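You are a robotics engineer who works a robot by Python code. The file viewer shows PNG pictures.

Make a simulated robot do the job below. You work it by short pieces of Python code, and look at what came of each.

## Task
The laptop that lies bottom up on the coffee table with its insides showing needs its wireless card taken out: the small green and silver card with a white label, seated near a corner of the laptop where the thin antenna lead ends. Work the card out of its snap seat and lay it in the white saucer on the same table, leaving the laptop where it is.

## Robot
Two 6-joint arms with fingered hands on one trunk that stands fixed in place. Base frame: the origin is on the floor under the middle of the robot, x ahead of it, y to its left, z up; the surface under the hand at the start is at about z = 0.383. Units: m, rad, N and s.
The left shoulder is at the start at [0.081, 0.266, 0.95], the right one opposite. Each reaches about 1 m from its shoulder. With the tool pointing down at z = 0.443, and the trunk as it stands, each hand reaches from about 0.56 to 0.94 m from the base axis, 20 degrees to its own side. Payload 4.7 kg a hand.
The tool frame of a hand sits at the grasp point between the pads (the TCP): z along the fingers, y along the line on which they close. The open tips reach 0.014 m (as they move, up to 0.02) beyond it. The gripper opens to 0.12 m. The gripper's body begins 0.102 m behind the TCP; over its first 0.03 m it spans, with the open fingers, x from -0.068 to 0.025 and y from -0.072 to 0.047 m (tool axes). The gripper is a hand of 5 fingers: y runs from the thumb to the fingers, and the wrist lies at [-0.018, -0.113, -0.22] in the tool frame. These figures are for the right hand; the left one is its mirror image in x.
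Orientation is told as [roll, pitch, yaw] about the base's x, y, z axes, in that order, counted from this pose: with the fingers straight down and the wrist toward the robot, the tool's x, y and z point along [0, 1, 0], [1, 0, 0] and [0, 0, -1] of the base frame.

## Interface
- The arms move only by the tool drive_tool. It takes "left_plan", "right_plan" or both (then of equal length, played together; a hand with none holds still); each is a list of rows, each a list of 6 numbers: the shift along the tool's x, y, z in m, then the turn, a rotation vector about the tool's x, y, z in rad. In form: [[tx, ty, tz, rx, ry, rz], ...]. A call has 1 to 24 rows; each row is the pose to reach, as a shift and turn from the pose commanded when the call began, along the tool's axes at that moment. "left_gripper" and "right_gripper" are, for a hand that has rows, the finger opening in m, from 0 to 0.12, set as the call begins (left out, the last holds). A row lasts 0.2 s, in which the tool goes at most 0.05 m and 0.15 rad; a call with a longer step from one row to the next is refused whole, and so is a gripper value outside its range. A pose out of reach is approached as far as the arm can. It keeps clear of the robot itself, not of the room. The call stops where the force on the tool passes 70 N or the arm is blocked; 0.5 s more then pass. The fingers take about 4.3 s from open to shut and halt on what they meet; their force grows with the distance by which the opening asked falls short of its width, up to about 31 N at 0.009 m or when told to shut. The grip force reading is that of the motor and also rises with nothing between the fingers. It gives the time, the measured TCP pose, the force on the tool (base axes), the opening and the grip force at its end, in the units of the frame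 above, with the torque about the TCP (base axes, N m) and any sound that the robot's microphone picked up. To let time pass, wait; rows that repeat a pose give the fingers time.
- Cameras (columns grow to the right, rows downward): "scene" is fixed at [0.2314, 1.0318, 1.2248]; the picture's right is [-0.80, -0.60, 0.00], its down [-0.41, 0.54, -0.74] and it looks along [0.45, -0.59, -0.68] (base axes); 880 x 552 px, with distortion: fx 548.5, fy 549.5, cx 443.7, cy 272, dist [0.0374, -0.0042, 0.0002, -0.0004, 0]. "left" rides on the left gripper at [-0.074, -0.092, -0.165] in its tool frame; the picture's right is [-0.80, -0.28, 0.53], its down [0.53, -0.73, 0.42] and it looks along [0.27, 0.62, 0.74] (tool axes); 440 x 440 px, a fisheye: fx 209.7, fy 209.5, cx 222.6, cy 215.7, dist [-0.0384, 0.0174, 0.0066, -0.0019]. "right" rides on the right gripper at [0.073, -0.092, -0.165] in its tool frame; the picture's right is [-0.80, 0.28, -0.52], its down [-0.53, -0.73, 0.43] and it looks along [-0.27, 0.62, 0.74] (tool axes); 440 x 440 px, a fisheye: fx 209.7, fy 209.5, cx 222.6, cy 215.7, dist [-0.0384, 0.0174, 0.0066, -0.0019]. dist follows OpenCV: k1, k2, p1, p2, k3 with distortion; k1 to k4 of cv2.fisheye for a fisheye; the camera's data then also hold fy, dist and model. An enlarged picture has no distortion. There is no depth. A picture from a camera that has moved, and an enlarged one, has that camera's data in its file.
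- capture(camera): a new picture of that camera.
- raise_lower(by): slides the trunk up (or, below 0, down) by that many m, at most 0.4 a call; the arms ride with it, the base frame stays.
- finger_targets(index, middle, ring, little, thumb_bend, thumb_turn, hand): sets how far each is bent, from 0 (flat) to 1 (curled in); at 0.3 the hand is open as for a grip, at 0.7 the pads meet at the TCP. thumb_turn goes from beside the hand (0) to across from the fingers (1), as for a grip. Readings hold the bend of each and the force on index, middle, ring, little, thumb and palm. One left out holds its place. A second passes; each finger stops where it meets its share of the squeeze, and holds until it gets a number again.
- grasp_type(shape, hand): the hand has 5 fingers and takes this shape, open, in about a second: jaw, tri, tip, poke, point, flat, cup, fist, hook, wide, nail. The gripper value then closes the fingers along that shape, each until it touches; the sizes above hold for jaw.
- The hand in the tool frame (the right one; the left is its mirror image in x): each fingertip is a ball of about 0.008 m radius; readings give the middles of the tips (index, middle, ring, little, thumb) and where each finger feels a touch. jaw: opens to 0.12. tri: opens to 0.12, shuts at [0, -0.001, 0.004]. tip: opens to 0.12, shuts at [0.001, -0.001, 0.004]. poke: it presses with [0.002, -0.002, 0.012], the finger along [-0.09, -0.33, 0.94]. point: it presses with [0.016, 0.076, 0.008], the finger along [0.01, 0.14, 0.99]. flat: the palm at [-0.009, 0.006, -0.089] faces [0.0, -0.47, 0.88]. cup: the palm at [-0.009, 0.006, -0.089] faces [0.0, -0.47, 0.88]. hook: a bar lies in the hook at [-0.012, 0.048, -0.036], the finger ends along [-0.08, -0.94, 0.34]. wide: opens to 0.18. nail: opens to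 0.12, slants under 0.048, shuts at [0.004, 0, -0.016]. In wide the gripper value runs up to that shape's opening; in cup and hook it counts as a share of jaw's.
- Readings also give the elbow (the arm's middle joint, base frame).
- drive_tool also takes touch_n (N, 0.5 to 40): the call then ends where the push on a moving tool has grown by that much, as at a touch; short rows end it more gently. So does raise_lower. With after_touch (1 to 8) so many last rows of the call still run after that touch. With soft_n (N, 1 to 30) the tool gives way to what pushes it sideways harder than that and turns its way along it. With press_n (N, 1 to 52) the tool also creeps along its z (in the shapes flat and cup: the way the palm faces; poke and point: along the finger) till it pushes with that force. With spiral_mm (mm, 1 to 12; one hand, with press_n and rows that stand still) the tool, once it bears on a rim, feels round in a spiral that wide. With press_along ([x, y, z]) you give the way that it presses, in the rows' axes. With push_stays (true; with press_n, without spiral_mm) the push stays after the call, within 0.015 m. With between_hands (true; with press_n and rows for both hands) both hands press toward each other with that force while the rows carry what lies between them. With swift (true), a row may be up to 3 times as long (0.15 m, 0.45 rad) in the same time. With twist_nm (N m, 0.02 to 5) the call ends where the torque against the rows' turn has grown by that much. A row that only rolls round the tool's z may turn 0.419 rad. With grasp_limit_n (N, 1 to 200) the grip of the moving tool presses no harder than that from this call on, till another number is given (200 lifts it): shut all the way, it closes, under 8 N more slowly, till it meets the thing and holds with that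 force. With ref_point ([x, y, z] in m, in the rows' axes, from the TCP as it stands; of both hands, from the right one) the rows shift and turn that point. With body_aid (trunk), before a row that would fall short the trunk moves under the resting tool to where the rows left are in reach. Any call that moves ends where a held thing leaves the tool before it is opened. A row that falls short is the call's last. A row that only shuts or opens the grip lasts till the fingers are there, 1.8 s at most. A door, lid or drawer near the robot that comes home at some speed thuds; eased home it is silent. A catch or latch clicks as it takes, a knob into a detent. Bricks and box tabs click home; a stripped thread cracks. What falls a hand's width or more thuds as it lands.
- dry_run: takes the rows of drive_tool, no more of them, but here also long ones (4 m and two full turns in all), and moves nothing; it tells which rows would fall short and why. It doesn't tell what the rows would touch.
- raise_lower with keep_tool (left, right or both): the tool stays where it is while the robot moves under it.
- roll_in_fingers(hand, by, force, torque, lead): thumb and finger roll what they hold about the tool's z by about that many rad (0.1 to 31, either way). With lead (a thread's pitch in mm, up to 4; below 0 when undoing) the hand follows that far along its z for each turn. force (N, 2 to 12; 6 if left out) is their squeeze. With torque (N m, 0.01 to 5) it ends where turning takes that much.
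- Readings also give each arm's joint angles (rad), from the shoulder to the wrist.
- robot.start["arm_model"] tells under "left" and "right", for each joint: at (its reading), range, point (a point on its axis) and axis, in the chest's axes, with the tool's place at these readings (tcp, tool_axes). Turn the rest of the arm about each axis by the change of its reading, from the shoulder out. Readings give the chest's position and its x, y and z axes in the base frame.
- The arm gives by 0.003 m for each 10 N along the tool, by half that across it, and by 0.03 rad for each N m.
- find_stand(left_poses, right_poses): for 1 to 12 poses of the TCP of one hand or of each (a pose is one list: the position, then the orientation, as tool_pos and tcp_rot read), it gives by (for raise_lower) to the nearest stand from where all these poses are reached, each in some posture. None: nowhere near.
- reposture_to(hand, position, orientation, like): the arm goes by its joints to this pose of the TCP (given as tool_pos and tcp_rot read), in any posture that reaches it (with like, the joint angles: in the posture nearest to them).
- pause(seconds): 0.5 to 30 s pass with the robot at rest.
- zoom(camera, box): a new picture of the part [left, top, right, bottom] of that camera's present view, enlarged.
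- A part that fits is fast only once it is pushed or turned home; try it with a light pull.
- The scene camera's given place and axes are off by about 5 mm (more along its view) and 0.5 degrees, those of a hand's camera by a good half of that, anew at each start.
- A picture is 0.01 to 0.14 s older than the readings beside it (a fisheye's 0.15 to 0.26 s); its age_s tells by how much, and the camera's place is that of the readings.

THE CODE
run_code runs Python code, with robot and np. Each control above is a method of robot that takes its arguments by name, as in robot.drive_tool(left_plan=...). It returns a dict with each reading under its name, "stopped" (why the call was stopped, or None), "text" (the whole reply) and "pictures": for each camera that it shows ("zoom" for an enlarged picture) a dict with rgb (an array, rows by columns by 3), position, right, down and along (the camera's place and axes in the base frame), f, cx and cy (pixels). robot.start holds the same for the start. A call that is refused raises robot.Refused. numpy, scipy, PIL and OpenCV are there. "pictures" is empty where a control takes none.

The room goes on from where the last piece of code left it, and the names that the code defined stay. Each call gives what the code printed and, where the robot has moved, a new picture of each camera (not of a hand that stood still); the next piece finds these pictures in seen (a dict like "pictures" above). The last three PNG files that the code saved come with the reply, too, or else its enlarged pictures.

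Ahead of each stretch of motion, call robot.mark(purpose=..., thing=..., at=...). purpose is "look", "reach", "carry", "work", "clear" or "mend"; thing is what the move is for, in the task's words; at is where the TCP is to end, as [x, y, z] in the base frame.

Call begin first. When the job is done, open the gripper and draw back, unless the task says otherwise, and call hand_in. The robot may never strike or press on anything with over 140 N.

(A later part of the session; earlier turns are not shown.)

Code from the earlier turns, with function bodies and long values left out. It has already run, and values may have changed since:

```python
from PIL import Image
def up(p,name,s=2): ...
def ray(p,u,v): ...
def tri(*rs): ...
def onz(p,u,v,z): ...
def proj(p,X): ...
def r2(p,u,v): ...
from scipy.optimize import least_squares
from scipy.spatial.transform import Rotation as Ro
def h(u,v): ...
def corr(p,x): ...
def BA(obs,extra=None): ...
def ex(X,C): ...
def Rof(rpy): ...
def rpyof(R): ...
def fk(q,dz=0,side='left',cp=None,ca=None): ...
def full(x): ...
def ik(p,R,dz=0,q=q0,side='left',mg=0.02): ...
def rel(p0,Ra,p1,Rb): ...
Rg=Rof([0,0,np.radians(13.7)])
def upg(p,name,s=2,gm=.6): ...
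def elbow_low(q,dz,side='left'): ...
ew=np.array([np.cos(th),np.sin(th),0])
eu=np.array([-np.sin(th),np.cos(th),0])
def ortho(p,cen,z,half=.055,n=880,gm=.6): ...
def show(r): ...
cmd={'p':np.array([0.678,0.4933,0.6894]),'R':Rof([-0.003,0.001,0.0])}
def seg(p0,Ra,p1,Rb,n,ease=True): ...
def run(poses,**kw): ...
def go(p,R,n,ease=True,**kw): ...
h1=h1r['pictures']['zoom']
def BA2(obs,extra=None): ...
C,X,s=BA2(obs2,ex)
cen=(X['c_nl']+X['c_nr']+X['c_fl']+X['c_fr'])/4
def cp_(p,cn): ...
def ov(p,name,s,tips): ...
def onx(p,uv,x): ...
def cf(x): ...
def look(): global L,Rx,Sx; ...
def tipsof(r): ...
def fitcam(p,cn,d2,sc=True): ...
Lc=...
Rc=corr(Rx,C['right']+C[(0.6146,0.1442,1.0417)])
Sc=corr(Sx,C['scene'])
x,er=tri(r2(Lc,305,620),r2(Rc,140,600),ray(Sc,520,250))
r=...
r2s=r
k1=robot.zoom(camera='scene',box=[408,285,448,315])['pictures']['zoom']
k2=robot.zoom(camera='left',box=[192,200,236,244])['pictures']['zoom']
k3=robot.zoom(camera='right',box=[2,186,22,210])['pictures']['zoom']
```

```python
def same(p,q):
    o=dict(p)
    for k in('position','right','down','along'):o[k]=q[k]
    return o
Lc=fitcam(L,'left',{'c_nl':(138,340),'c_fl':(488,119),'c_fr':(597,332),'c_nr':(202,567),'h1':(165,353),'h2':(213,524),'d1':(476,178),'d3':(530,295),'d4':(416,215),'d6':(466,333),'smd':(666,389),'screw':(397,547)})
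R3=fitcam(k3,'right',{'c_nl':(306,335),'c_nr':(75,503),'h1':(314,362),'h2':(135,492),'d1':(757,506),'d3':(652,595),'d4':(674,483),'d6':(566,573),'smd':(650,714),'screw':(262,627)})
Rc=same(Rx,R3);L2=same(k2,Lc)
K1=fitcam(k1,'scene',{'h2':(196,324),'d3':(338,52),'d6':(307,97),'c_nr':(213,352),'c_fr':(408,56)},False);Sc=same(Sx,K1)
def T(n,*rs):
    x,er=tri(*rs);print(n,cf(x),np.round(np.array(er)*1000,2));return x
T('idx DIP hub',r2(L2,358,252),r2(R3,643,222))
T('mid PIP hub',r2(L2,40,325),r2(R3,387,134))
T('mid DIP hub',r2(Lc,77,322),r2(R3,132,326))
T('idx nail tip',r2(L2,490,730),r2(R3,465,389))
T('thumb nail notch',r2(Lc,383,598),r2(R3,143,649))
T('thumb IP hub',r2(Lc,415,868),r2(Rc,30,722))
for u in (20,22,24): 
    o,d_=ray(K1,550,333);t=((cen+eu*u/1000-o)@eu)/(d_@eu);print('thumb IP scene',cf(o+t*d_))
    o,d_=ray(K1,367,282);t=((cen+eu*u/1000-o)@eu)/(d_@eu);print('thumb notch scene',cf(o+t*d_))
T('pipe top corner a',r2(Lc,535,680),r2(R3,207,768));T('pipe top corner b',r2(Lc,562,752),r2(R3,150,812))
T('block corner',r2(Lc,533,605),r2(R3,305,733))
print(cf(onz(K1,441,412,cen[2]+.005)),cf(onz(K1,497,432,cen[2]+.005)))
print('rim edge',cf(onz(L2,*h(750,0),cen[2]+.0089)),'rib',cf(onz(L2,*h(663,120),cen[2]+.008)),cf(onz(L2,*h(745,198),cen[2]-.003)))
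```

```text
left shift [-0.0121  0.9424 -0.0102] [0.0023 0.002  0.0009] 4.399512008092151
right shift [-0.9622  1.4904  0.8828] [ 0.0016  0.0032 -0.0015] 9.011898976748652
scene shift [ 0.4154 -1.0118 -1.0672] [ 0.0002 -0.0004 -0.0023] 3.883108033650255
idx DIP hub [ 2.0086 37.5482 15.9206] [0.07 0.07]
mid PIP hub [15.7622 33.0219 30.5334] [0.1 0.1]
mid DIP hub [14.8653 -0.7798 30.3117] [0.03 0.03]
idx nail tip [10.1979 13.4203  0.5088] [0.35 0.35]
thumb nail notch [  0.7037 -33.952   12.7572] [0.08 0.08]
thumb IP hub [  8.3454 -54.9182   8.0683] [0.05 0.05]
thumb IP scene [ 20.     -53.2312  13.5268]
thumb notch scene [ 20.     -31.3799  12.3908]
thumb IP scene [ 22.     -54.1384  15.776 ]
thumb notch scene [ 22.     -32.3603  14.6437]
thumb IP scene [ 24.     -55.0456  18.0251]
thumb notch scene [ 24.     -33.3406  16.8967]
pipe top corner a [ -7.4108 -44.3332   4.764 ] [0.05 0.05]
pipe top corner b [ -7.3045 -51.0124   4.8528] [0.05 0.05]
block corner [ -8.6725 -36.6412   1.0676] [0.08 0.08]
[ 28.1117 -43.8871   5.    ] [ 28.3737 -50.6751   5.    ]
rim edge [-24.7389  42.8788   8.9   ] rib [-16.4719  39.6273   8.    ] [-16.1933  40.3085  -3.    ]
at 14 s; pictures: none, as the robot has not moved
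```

```python
L1=fitcam(L,'left',{'c_nl':(151,351),'c_fl':(502,131),'c_fr':(612,346),'c_nr':(216,579),'h1':(178,364),'h2':(228,536),'d1':(490,190),'d3':(545,308),'d4':(430,227),'d6':(481,346),'smd':(682,403),'screw':(411,560)})
print(proj(Rc,X['h1'])*2)
T('state1 DIP',r2(L1,156,22),r2(Rc,543,322));T('state2 DIP',r2(Lc,166,45),r2(Rc,538,346))
def onu(p,uv,u):
    o,d_=ray(p,*uv);t=((cen+eu*u/1000-o)@eu)/(d_@eu);return cf(o+t*d_)
for u in (4,6,8,10): print('thumb nail tip',onu(R3,h(232,628),u))
for u in (2,4): print('thumb back',onu(R3,h(120,683),u),onu(R3,h(190,657),u))
kk=robot.zoom(camera='right',box=[4,198,12,206])['pictures']['zoom'];upg(kk,'k3.png')
k4=robot.zoom(camera='left',box=[205,255,285,335])['pictures']['zoom'];upg(k4,'k2.png')
Image.fromarray(ortho(cp_(h1,'left'),cen-ew*.015,cen[2],half=.065)).save('o1.png')
```

```text
left shift [1.2507 1.6043 1.3299] [0.002  0.0009 0.0003] 5.621209183723414
[313.7808 437.5165]
state1 DIP [ 2.4494 41.4673 18.9435] [0.16 0.16]
state2 DIP [ 2.1963 37.5444 15.7411] [0.36 0.36]
thumb nail tip [  4.     -25.9955   1.9226]
thumb nail tip [  6.     -25.1685  -1.0924]
thumb nail tip [  8.     -24.3415  -4.1074]
thumb nail tip [ 10.     -23.5146  -7.1225]
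thumb back [  2.     -37.6652   8.8156] [  2.     -31.7082   5.4099]
thumb back [  4.     -36.9039   5.824 ] [  4.     -30.9108   2.3977]
at 14 s; pictures: k3.png, k2.png, o1.png
```

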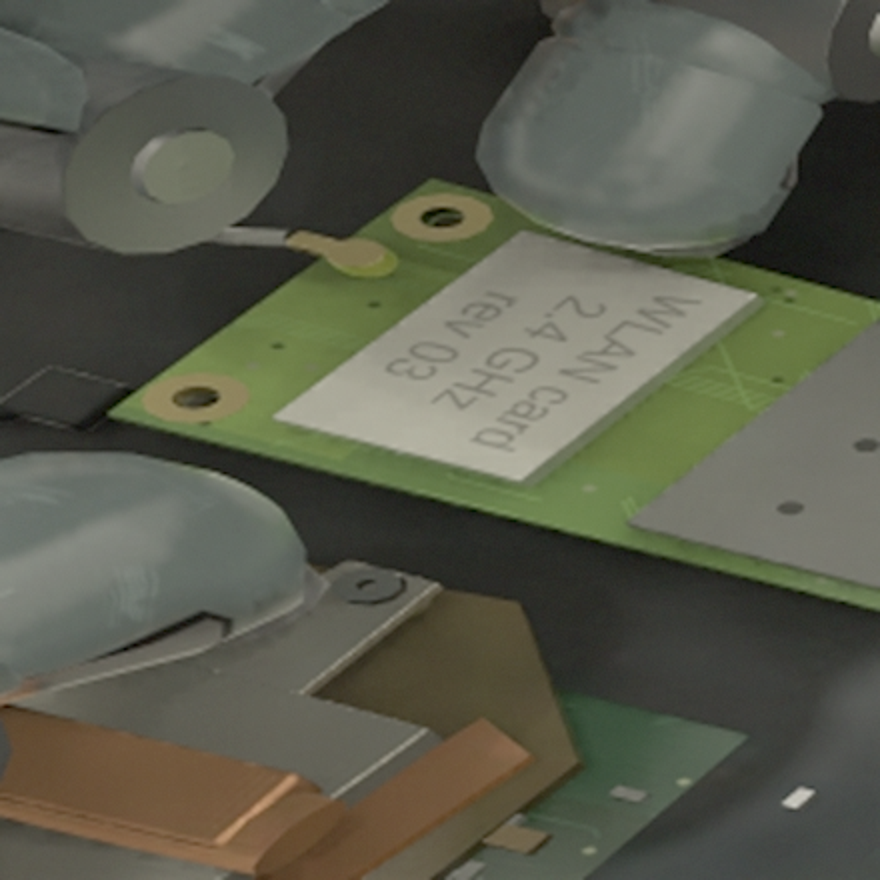

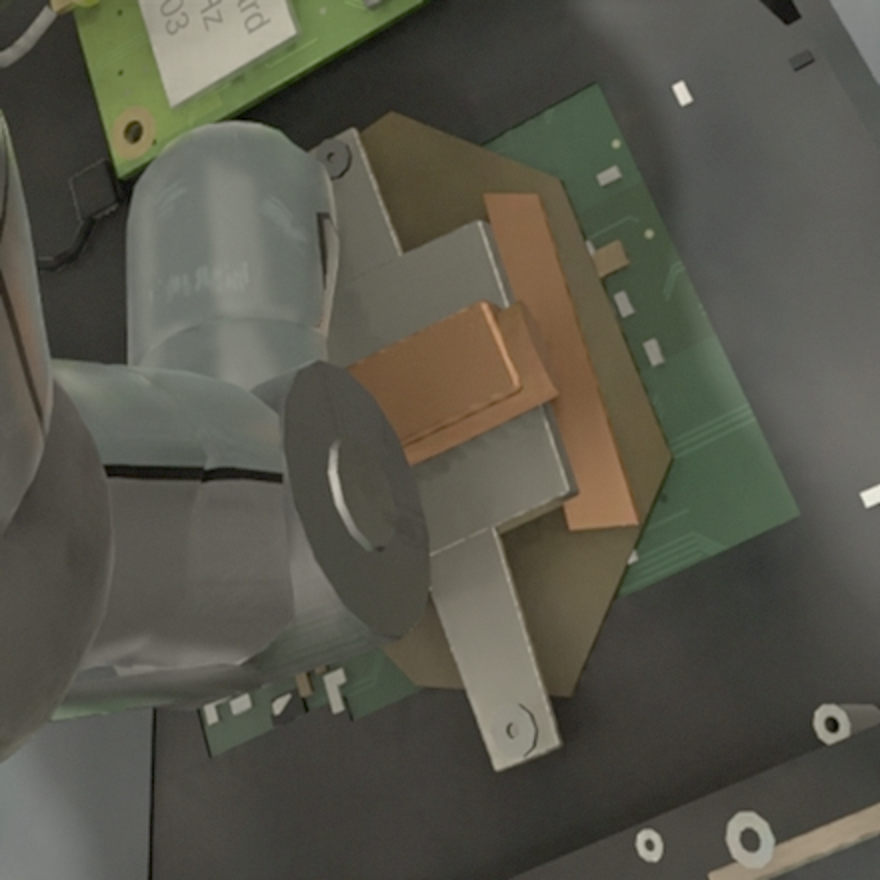

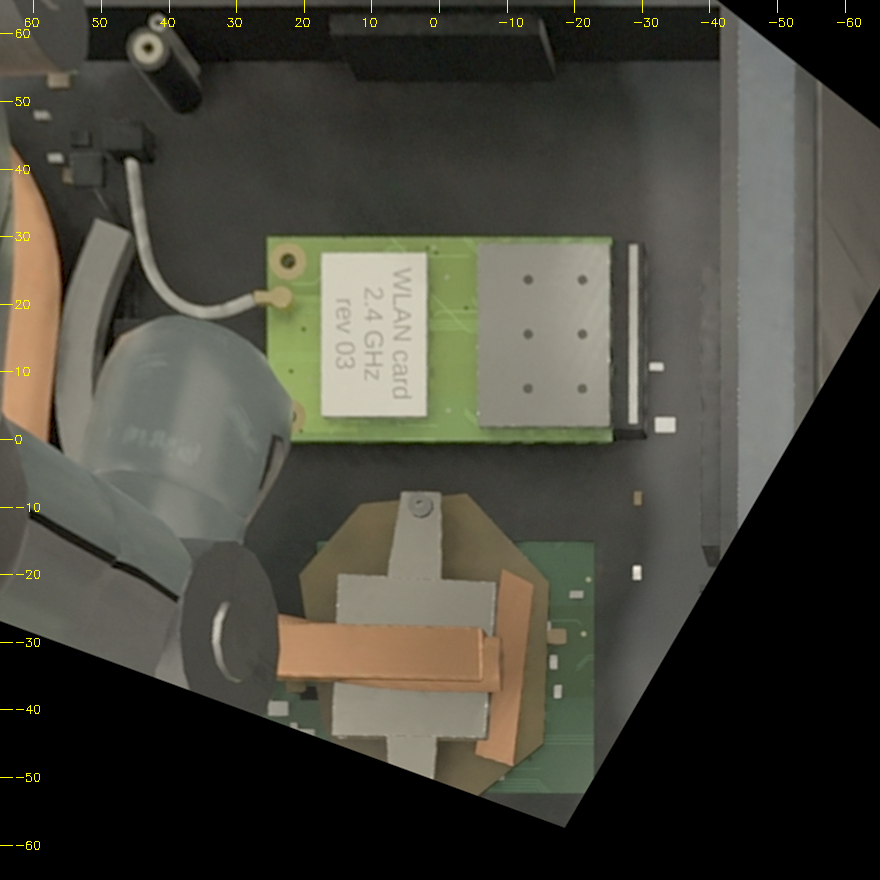

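```python
K4=same(k4,Lc)
T('thumb IP hub',r2(K4,365,492),r2(Rc,30,722))
for u in (-3,-1,1): print(onu(K4,h(365,492),u),onu(Rc,h(30,722),u))
m1=robot.zoom(camera='scene',box=[570,12,606,42])['pictures']['zoom'];upg(m1,'k1.png',1,.8)
m2=robot.zoom(camera='scene',box=[503,0,543,28])['pictures']['zoom'];upg(m2,'k2.png',1,.5)
m3=robot.zoom(camera='right',box=[178,295,228,345])['pictures']['zoom'];upg(m3,'k3.png',2)
print(m1['f'],m2['f'],m3['f'])
```

```text
thumb IP hub [  3.791  -56.2468  14.8717] [0.11 0.11]
[ -3.    -60.254  29.937] [ -3.     -58.5325  24.7762]
[ -1.     -59.0476  25.5281] [ -1.     -57.8877  21.8367]
[  1.     -57.8412  21.1192] [  1.     -57.2429  18.8973]
8674.9 8674.9 1311.3
at 14 s; pictures: k1.png, k2.png, k3.png
```

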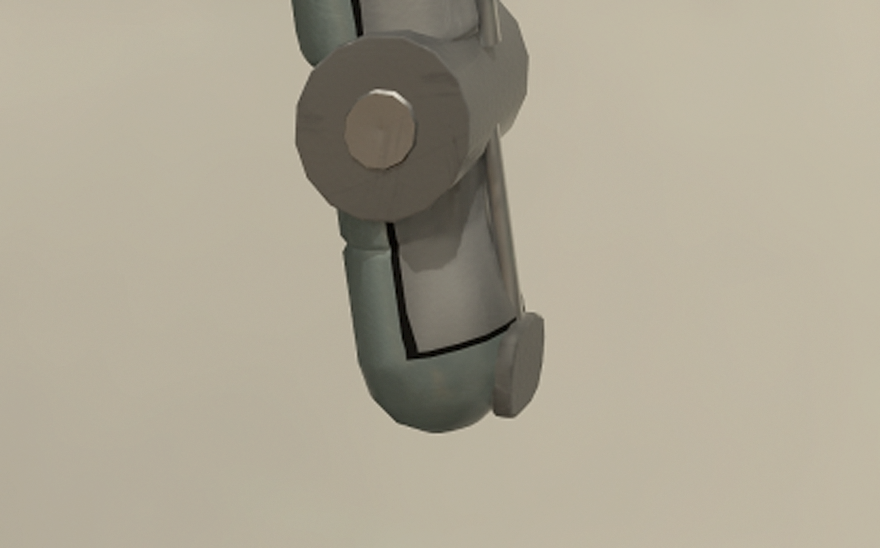

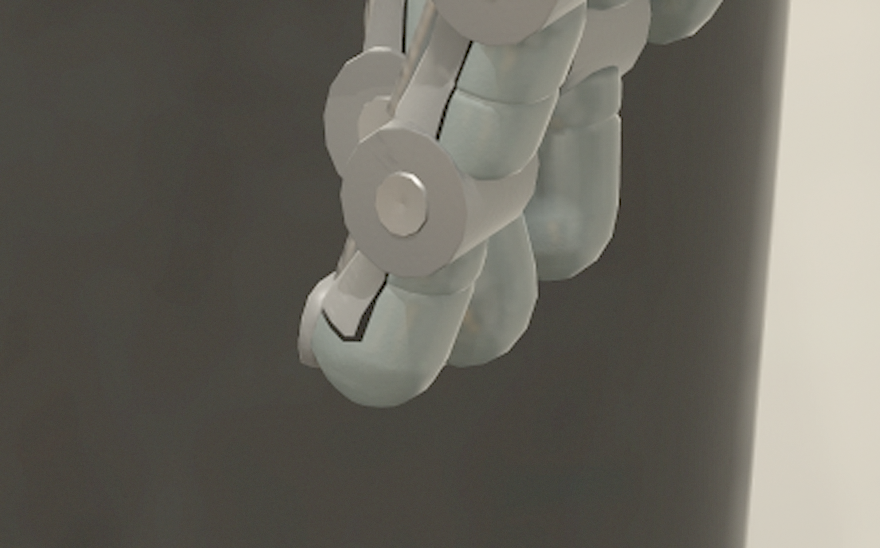

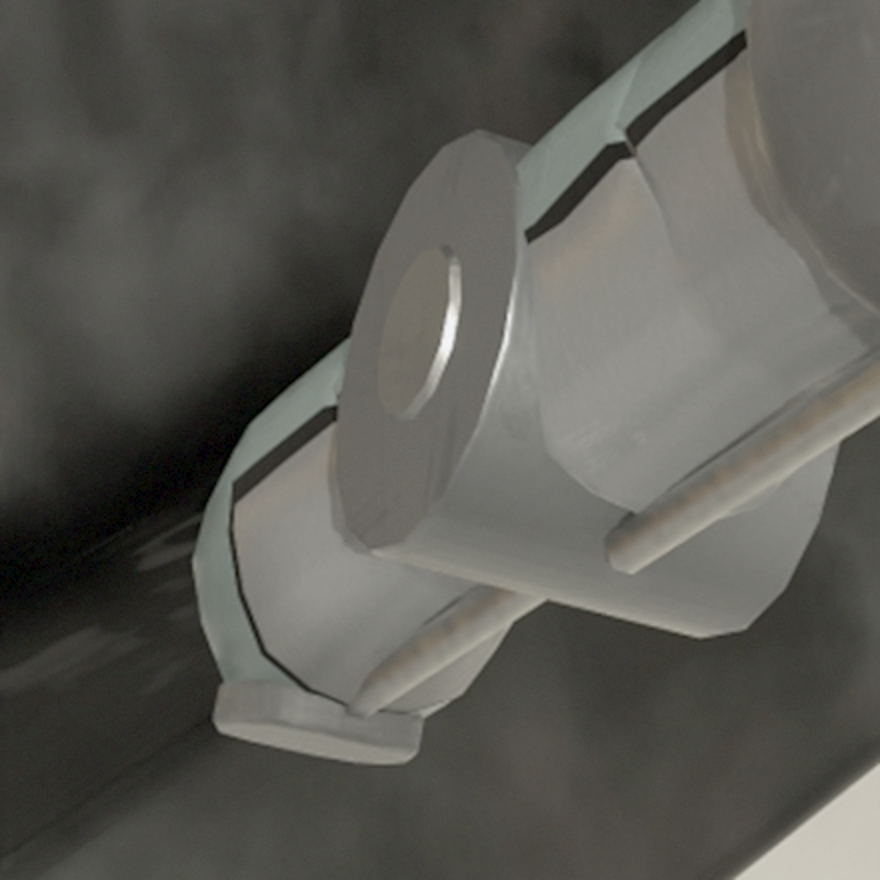

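```python
cmd['p']=np.array(r2s['left_tool_pos'])-[0,0,.001];cmd['R']=Rg.copy()
nl=np.array([-.002,.0168,-.006])
N0=cmd['p']+Rg@nl+[0,0,.001]-(eu*.0102+ew*.0134)   # card centre, top, in the commanded frame
def pose(u,w,z,al,yaw=0):
    R=Ro.from_rotvec([0,0,np.radians(yaw)]).as_matrix()@Ro.from_rotvec(-eu*np.radians(al)).as_matrix()@Rg
    return N0+(eu*u+ew*w+np.array([0,0,z]))/1000-R@nl,R
print(pose(0,0,0,5.5)[1][:,1])
path=[pose(10.2,13.6,3,0),pose(7,14.2,6,.5),pose(0,15,7,1.5),pose(-8,15.8,7,3),pose(-15,16.4,6.5,4.5),pose(-19.5,16.7,5,5.3),pose(-20.5,16.7,3.5,5.5),pose(-20.5,16.7,2.5,5.5),pose(-20.5,16.7,1.5,5.5)]
robot.mark(purpose='reach',thing='wireless card',at=[float(x) for x in pose(-20.5,16,-2,5.5)[0]])
r=run(path,touch_n=4);look()
```

```text
[0.9671 0.2357 0.0958]
stopped: None
time_s: 15.9
left_tool_pos: [0.7005, 0.4855, 0.5258]
left_tcp_rot: [0.004, -0.094, 0.24]
left_contact_force: [-0.5, -0.5, -0.1]
left_ft_torque: [-0.01, 0.03, 0.02]
left_gripper_width: 0.0328
left_grip_force: 0.1
left_shape: nail
left_bend: [0.7, 0.93, 0.95, 0.96, 0.48, 1.0]
left_finger forces: [0.0, 0.1, 0.1, 0.0, 0.1, 0.0]
left_fingertips: [[-0.0023, 0.0257, -0.0152], [0.0096, -0.0046, -0.0557], [0.0301, -0.0085, -0.0651], [0.0435, -0.0097, -0.0728], [-0.0015, -0.0261, -0.0155]]
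left_joint angles: [0.321, 0.525, 0.0, 1.491, 0.302, -1.098, 0.323]
left_elbow: [0.2394, 0.4716, 0.6871]
left joints allow a turn about the tool's z of: [1.92, -2.443]
trunk travel left (down, up): [-0.504, 0.436]
chest position: [0.0038, 0.0019, 1.0275]
at 16 s; pictures: scene, left, h1.png, h2.png, h3.png
```

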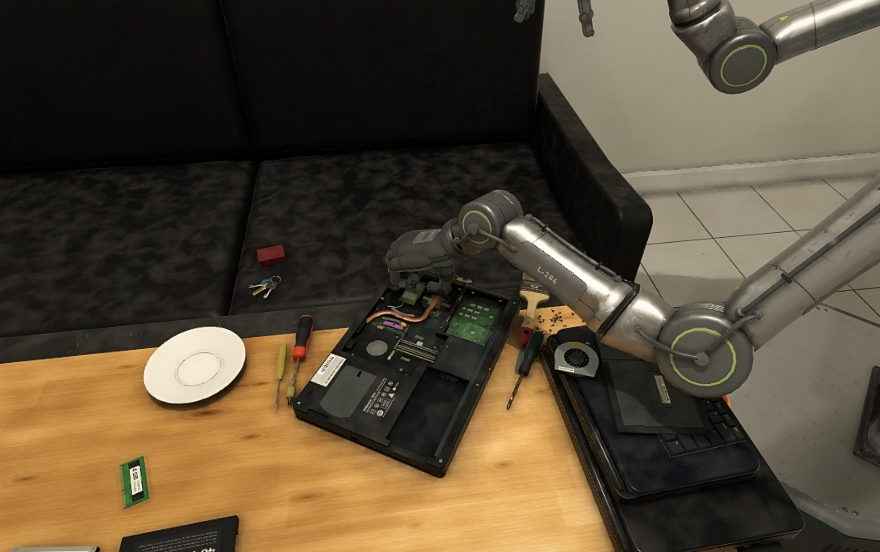

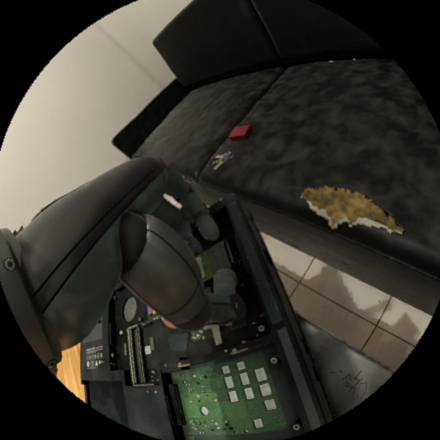

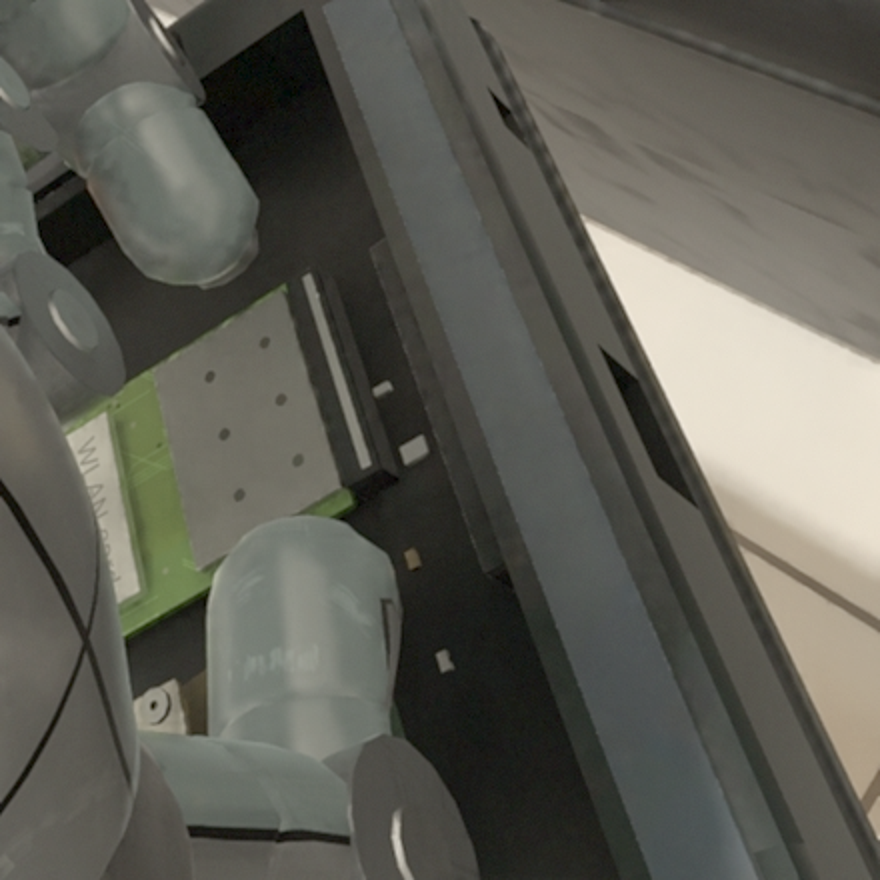

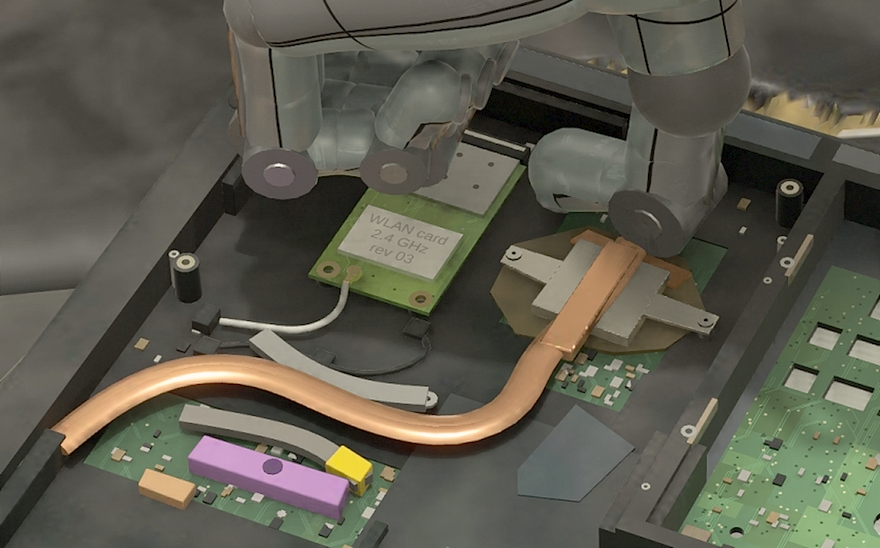

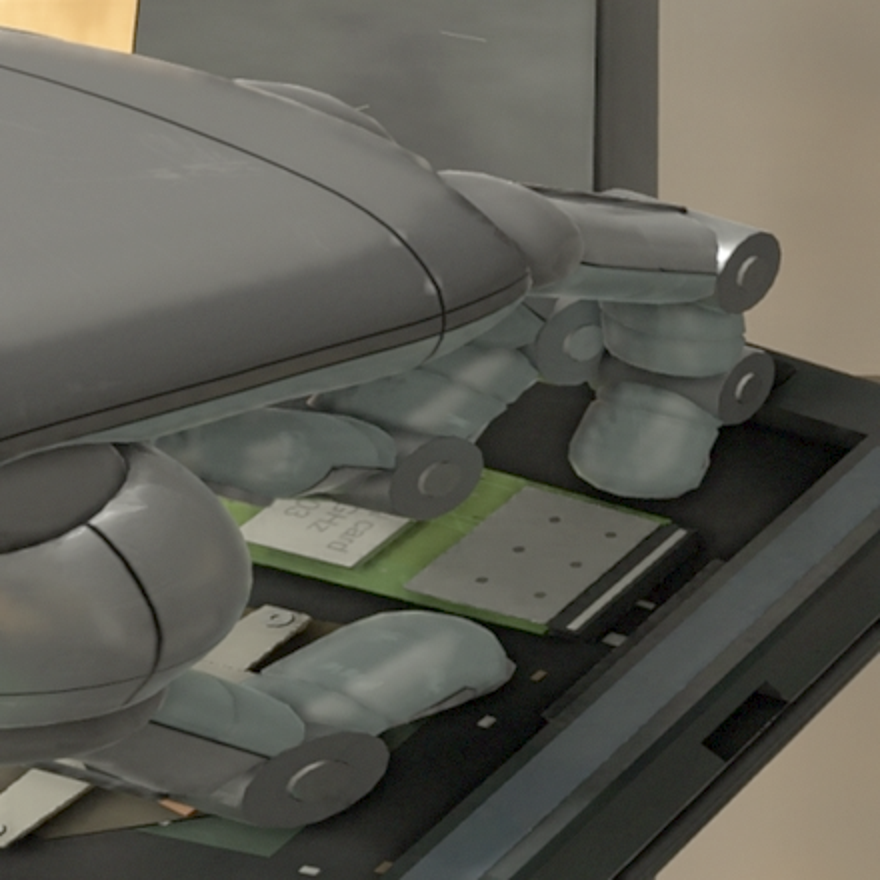

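```python
Lc=fitcam(L,'left',{'c_fl':(286,284),'c_fr':(355,505),'d1':(265,342),'d3':(298,460),'d4':(209,376),'d6':(239,495),'smd':(412,559),'screw':(156,705),'l1':(105,411)})
Rc=fitcam(Rx,'right',{'d1':(611,535),'d3':(540,595),'d4':(555,519),'d6':(482,580),'smd':(538,676),'screw':(279,618),'c_fl':(669,520),'c_fr':(546,633)})
T('DIP',r2(Lc,163,41),r2(Rc,748,387));T('nail',r2(Lc,232,276),r2(Rc,655,497));T('thumb notch',r2(Lc,383,598),r2(Rc,464,686));T('mid DIP hub',r2(Lc,77,322),r2(Rc,440,479))
el=robot.zoom(camera='scene',box=[590,290,800,450])['pictures']['zoom'];upg(el,'k1.png',1)
e2=robot.zoom(camera='right',box=[0,300,70,370])['pictures']['zoom'];upg(e2,'k2.png',2)
print(elbow_low(np.array(r['left_joint angles']),.08))
```

```text
left shift [-0.2819 -0.0329  2.3209] [-0.002   0.0008 -0.0034] 9.086615850919578
right shift [0.0705 0.0362 0.7694] [-0.0006  0.0004 -0.0001] 3.159436867413658
DIP [-27.5963  41.2007  18.5366] [0.36 0.36]
nail [-20.2126  18.7092   1.1209] [0.86 0.86]
thumb notch [-30.436  -32.0383  11.2831] [0.07 0.07]
mid DIP hub [-15.7774  -0.2446  30.6251] [0.06 0.06]
(array([0.2396, 0.4704, 0.6889]), np.float64(0.6096680263613198))
at 16 s; pictures: k1.png, k2.png
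```

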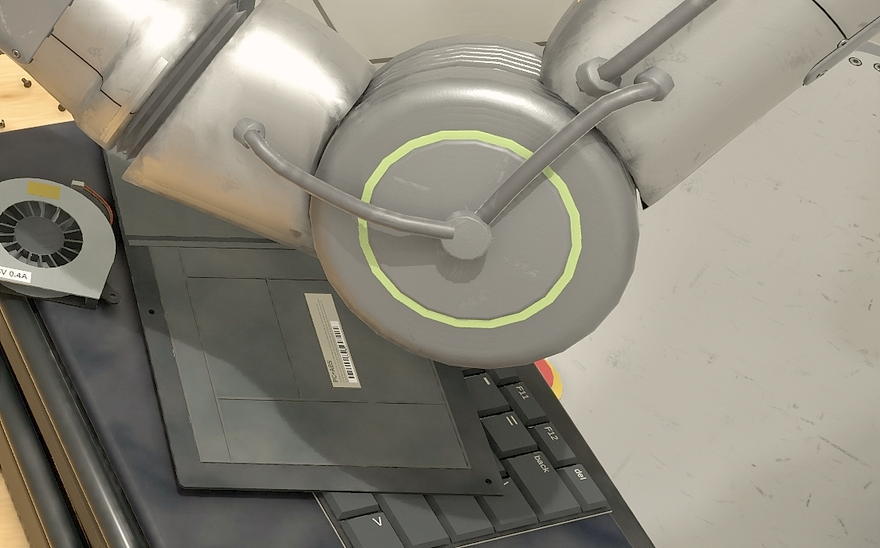

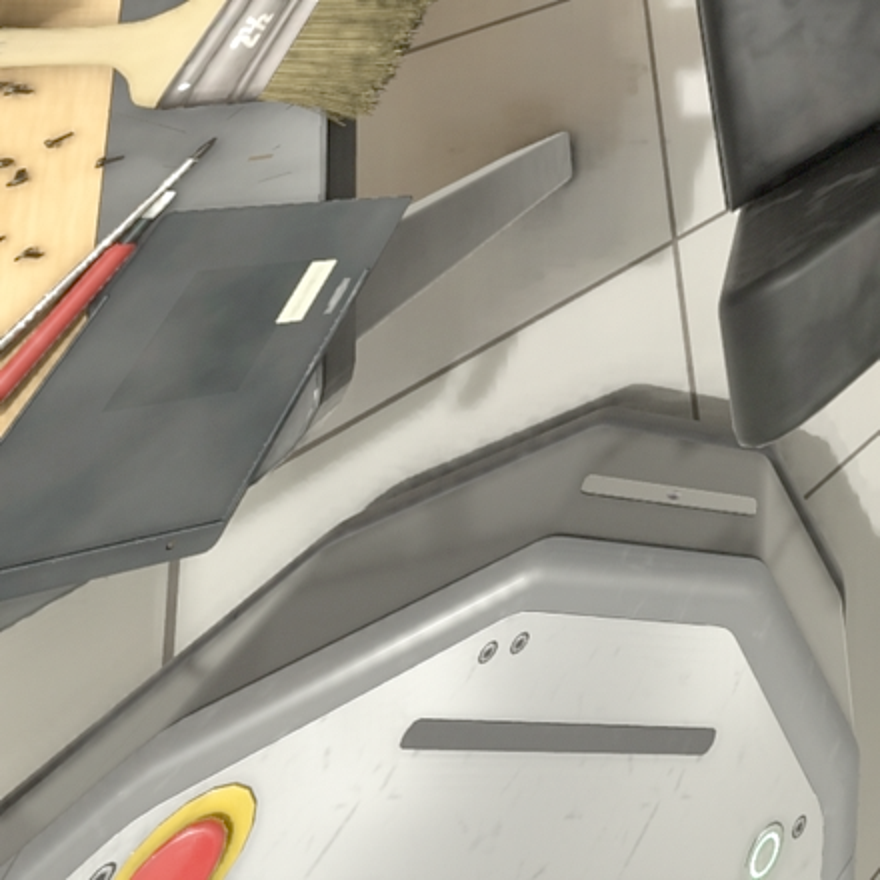

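```python
r=run([pose(-20.5,15.5,.8,5.5),pose(-20.5,14.6,0,5.5)])
r=robot.drive_tool(left_plan=[[0,0,0,0,0,0]]*5,press_n=5,press_along=[float(x) for x in cmd['R'].T@[0,0,-1]]);show(r);look()
```

```text
stopped: None
time_s: 16.6
left_tool_pos: [0.6979, 0.4857, 0.5247]
left_tcp_rot: [0.004, -0.094, 0.24]
left_contact_force: [0.1, -0.3, 0.3]
left_ft_torque: [0.0, 0.03, 0.03]
left_gripper_width: 0.0328
left_grip_force: 0.0
left_shape: nail
left_bend: [0.7, 0.93, 0.95, 0.96, 0.48, 1.0]
left_finger forces: [0.1, 0.1, 0.1, 0.0, 1.0, 0.0]
left_fingertips: [[-0.0023, 0.0257, -0.0152], [0.0096, -0.0046, -0.0557], [0.0301, -0.0085, -0.0651], [0.0435, -0.0097, -0.0728], [-0.0015, -0.0261, -0.0155]]
left_touch: [-, -, -, -, [0.0063, -0.0449, -0.0159]]
left_joint angles: [0.316, 0.524, 0.0, 1.497, 0.3, -1.098, 0.325]
left_elbow: [0.2386, 0.4727, 0.6868]
left joints allow a turn about the tool's z of: [1.92, -2.443]
trunk travel left (down, up): [-0.504, 0.436]
chest position: [0.0037, 0.0017, 1.0275]
stopped: None
time_s: 17.9
left_tool_pos: [0.6982, 0.4858, 0.5234]
left_tcp_rot: [0.005, -0.1, 0.238]
left_contact_force: [-1.8, -1.8, 5.1]
left_mean force: [-0.34, -1.36, 2.95]
left_ft_torque: [0.06, -0.07, 0.02]
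left_gripper_width: 0.0324
left_grip_force: 0.1
left_shape: nail
left_bend: [0.71, 0.93, 0.95, 0.96, 0.48, 1.0]
left_finger forces: [3.8, 0.0, 0.0, 0.0, 2.4, 0.0]
left_fingertips: [[-0.0012, 0.0238, -0.0155], [0.0096, -0.0046, -0.0557], [0.0301, -0.0085, -0.0651], [0.0435, -0.0097, -0.0728], [-0.0028, -0.025, -0.0172]]
left_touch: [[-0.0003, 0.0471, -0.0151], -, -, -, [0.0036, -0.0374, -0.0123]]
left_joint angles: [0.314, 0.522, 0.0, 1.491, 0.297, -1.087, 0.323]
left_elbow: [0.2352, 0.4691, 0.6852]
left joints allow a turn about the tool's z of: [1.92, -2.443]
trunk travel left (down, up): [-0.504, 0.436]
chest position: [0.0036, 0.0015, 1.0268]
at 18 s; pictures: scene, h1.png, h2.png, h3.png
```

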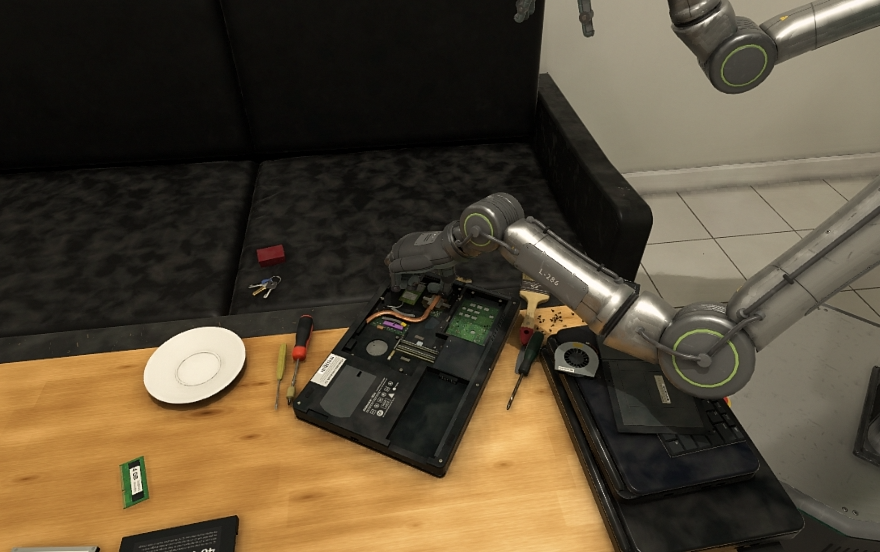

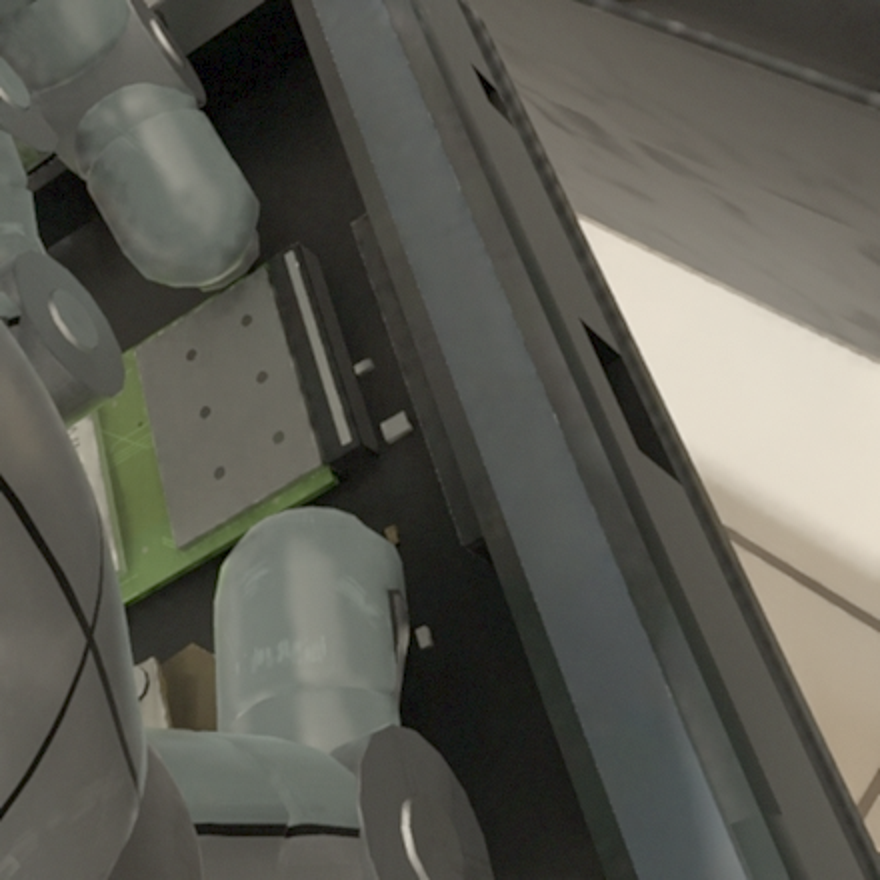

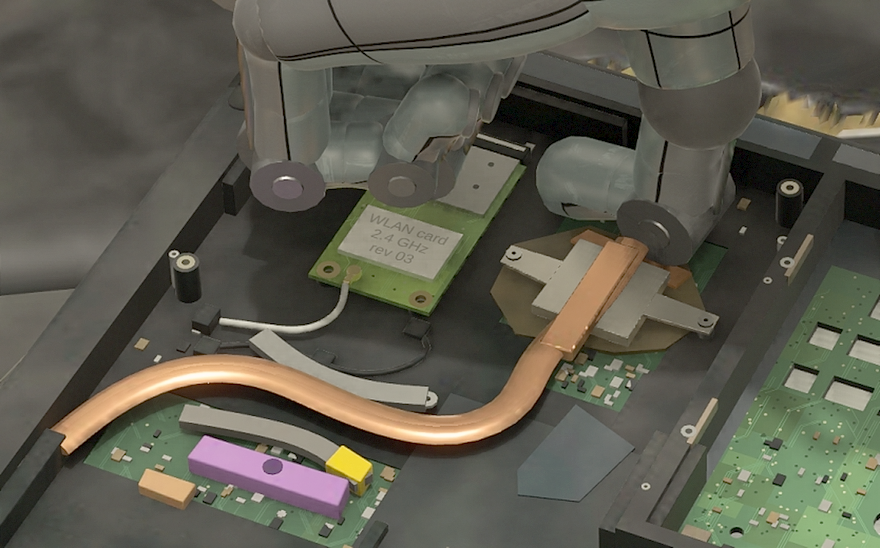

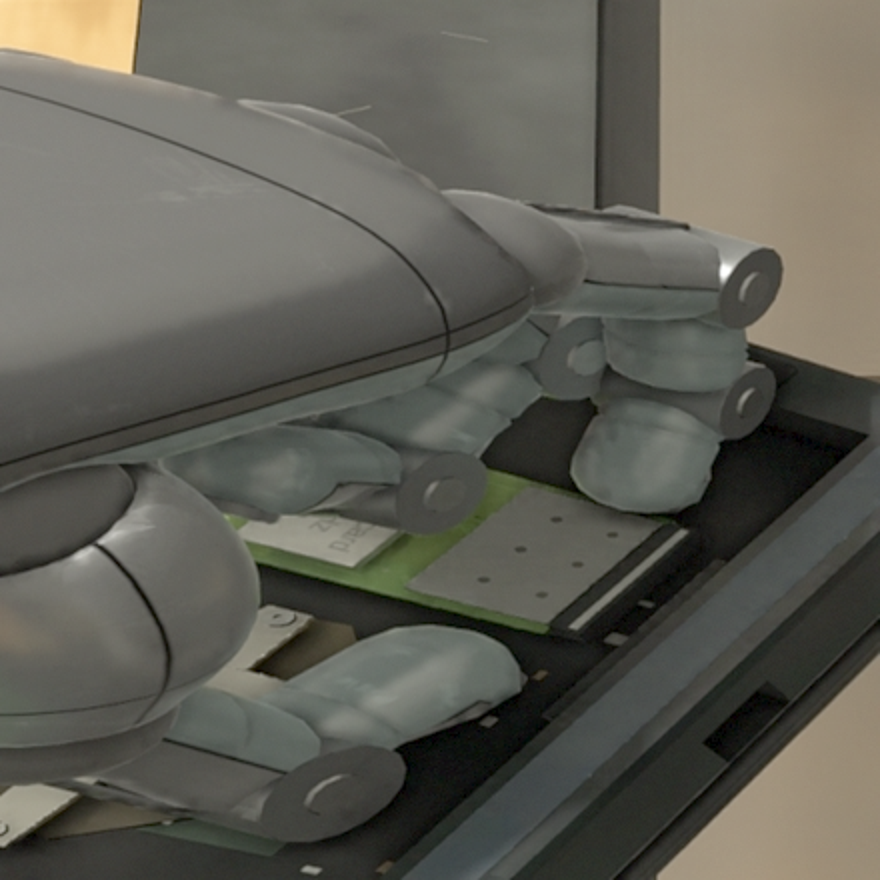

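```python
r4=r
Lc=fitcam(L,'left',{'c_fl':(267,262),'c_fr':(337,484),'d1':(246,320),'d3':(279,438),'d4':(191,355),'d6':(219,472),'smd':(392,535)})
Rc=fitcam(Rx,'right',{'d1':(612,535),'d3':(542,595),'d4':(556,519),'d6':(483,580),'smd':(540,676),'screw':(280,618),'c_fl':(670,520),'c_fr':(547,633)})
T('DIP',r2(Lc,164,42),r2(Rc,749,403));T('thumb notch',r2(Lc,391,588),r2(Rc,478,699));T('mid DIP hub',r2(Lc,77,322),r2(Rc,444,494))
k1=robot.zoom(camera='scene',box=[410,275,445,301])['pictures']['zoom']
k2=robot.zoom(camera='left',box=[198,220,228,250])['pictures']['zoom']
k3=robot.zoom(camera='right',box=[10,194,24,210])['pictures']['zoom']
upg(k1,'k1.png',1);upg(k2,'k2.png');upg(k3,'k3.png')
```

```text
left shift [1.9759 1.1581 0.1295] [0.0001 0.0025 0.0013] 15.753233074961328
right shift [0.0277 0.5158 0.4662] [-0.0012  0.0007  0.0003] 2.8399036089486174
DIP [-27.8134  38.9268  15.5782] [0.31 0.31]
thumb notch [-31.5935 -33.2047   8.5993] [0.15 0.15]
mid DIP hub [-15.779   -1.8429  27.3897] [0.21 0.21]
at 18 s; pictures: k1.png, k2.png, k3.png
```

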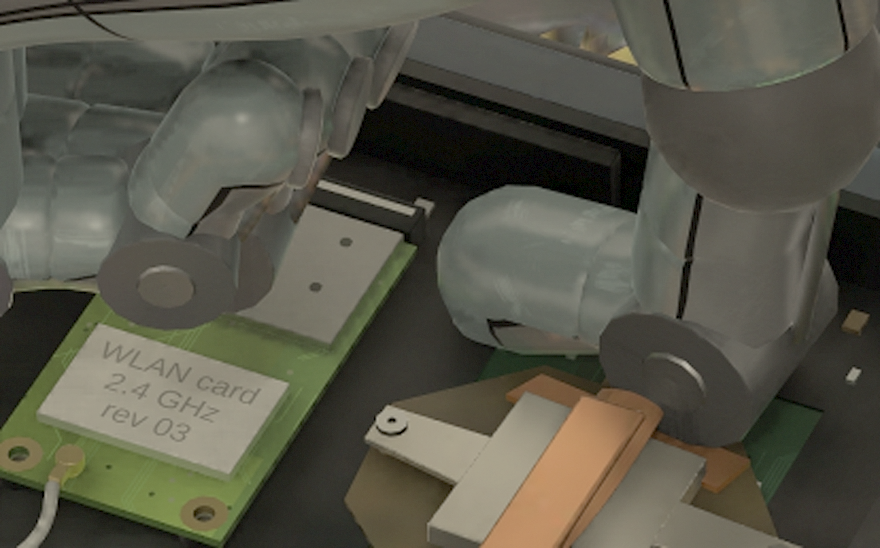

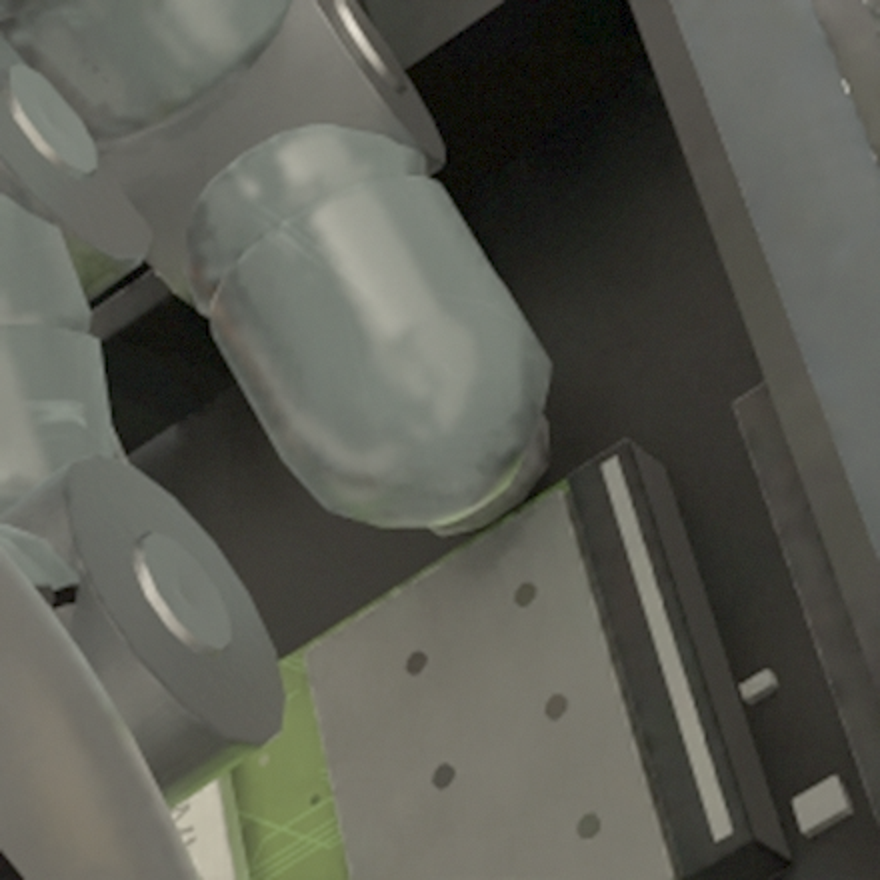

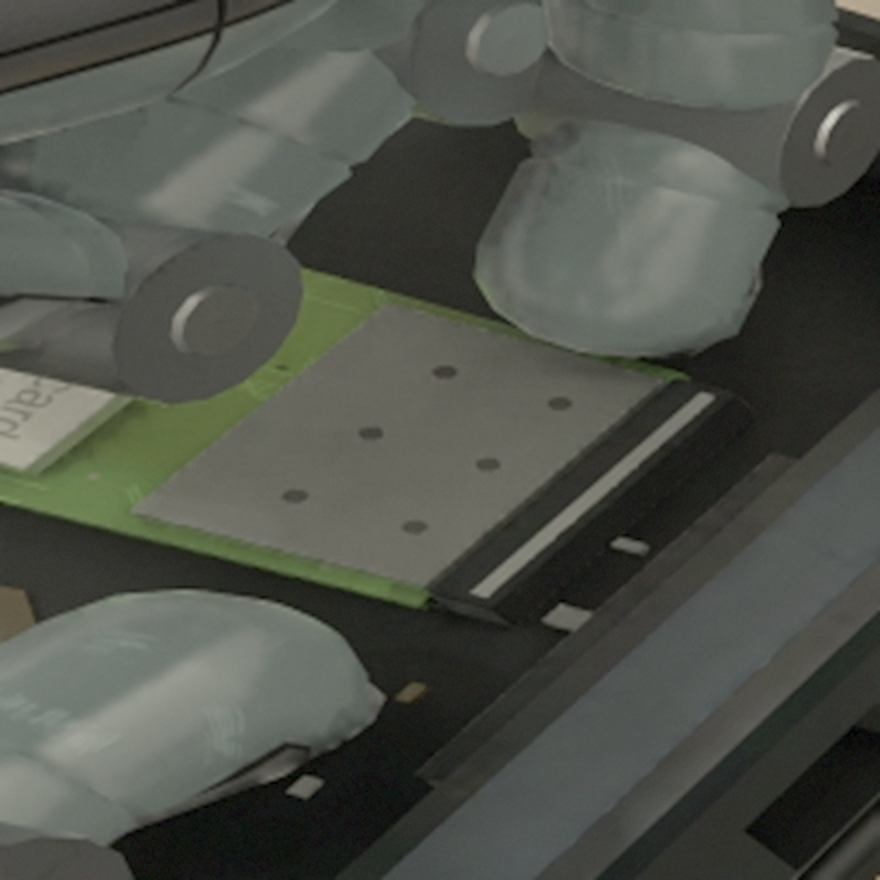

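```python
r=robot.drive_tool(left_plan=[[0,0,0,0,0,0]]*3,left_gripper=0.0,grasp_limit_n=10,press_n=4);show(r);look()
```

```text
stopped: None
time_s: 20.8
left_tool_pos: [0.6985, 0.4857, 0.523]
left_tcp_rot: [0.005, -0.098, 0.239]
left_contact_force: [0.8, -1.3, 3.9]
left_mean force: [-0.14, -1.41, 3.32]
left_ft_torque: [0.02, -0.04, 0.03]
left_gripper_width: 0.0269
left_grip_force: 10.0
left_shape: nail
left_bend: [0.71, 1.0, 1.0, 1.0, 0.48, 1.0]
left_finger forces: [10.4, 0.0, 0.0, 0.0, 7.6, 0.0]
left_fingertips: [[-0.0039, 0.022, -0.0152], [0.01, -0.0039, -0.0676], [0.0289, -0.0087, -0.0761], [0.0425, -0.0074, -0.0836], [-0.005, -0.0199, -0.0177]]
left_touch: [[0.003, 0.0166, -0.0082], -, -, -, [-0.0041, -0.0125, -0.0118]]
left_joint angles: [0.316, 0.522, 0.0, 1.489, 0.298, -1.087, 0.323]
left_elbow: [0.2371, 0.468, 0.6877]
left joints allow a turn about the tool's z of: [1.92, -2.443]
trunk travel left (down, up): [-0.504, 0.436]
chest position: [0.0037, 0.0015, 1.0268]
at 21 s; pictures: scene, left, h1.png, h2.png, h3.png
```

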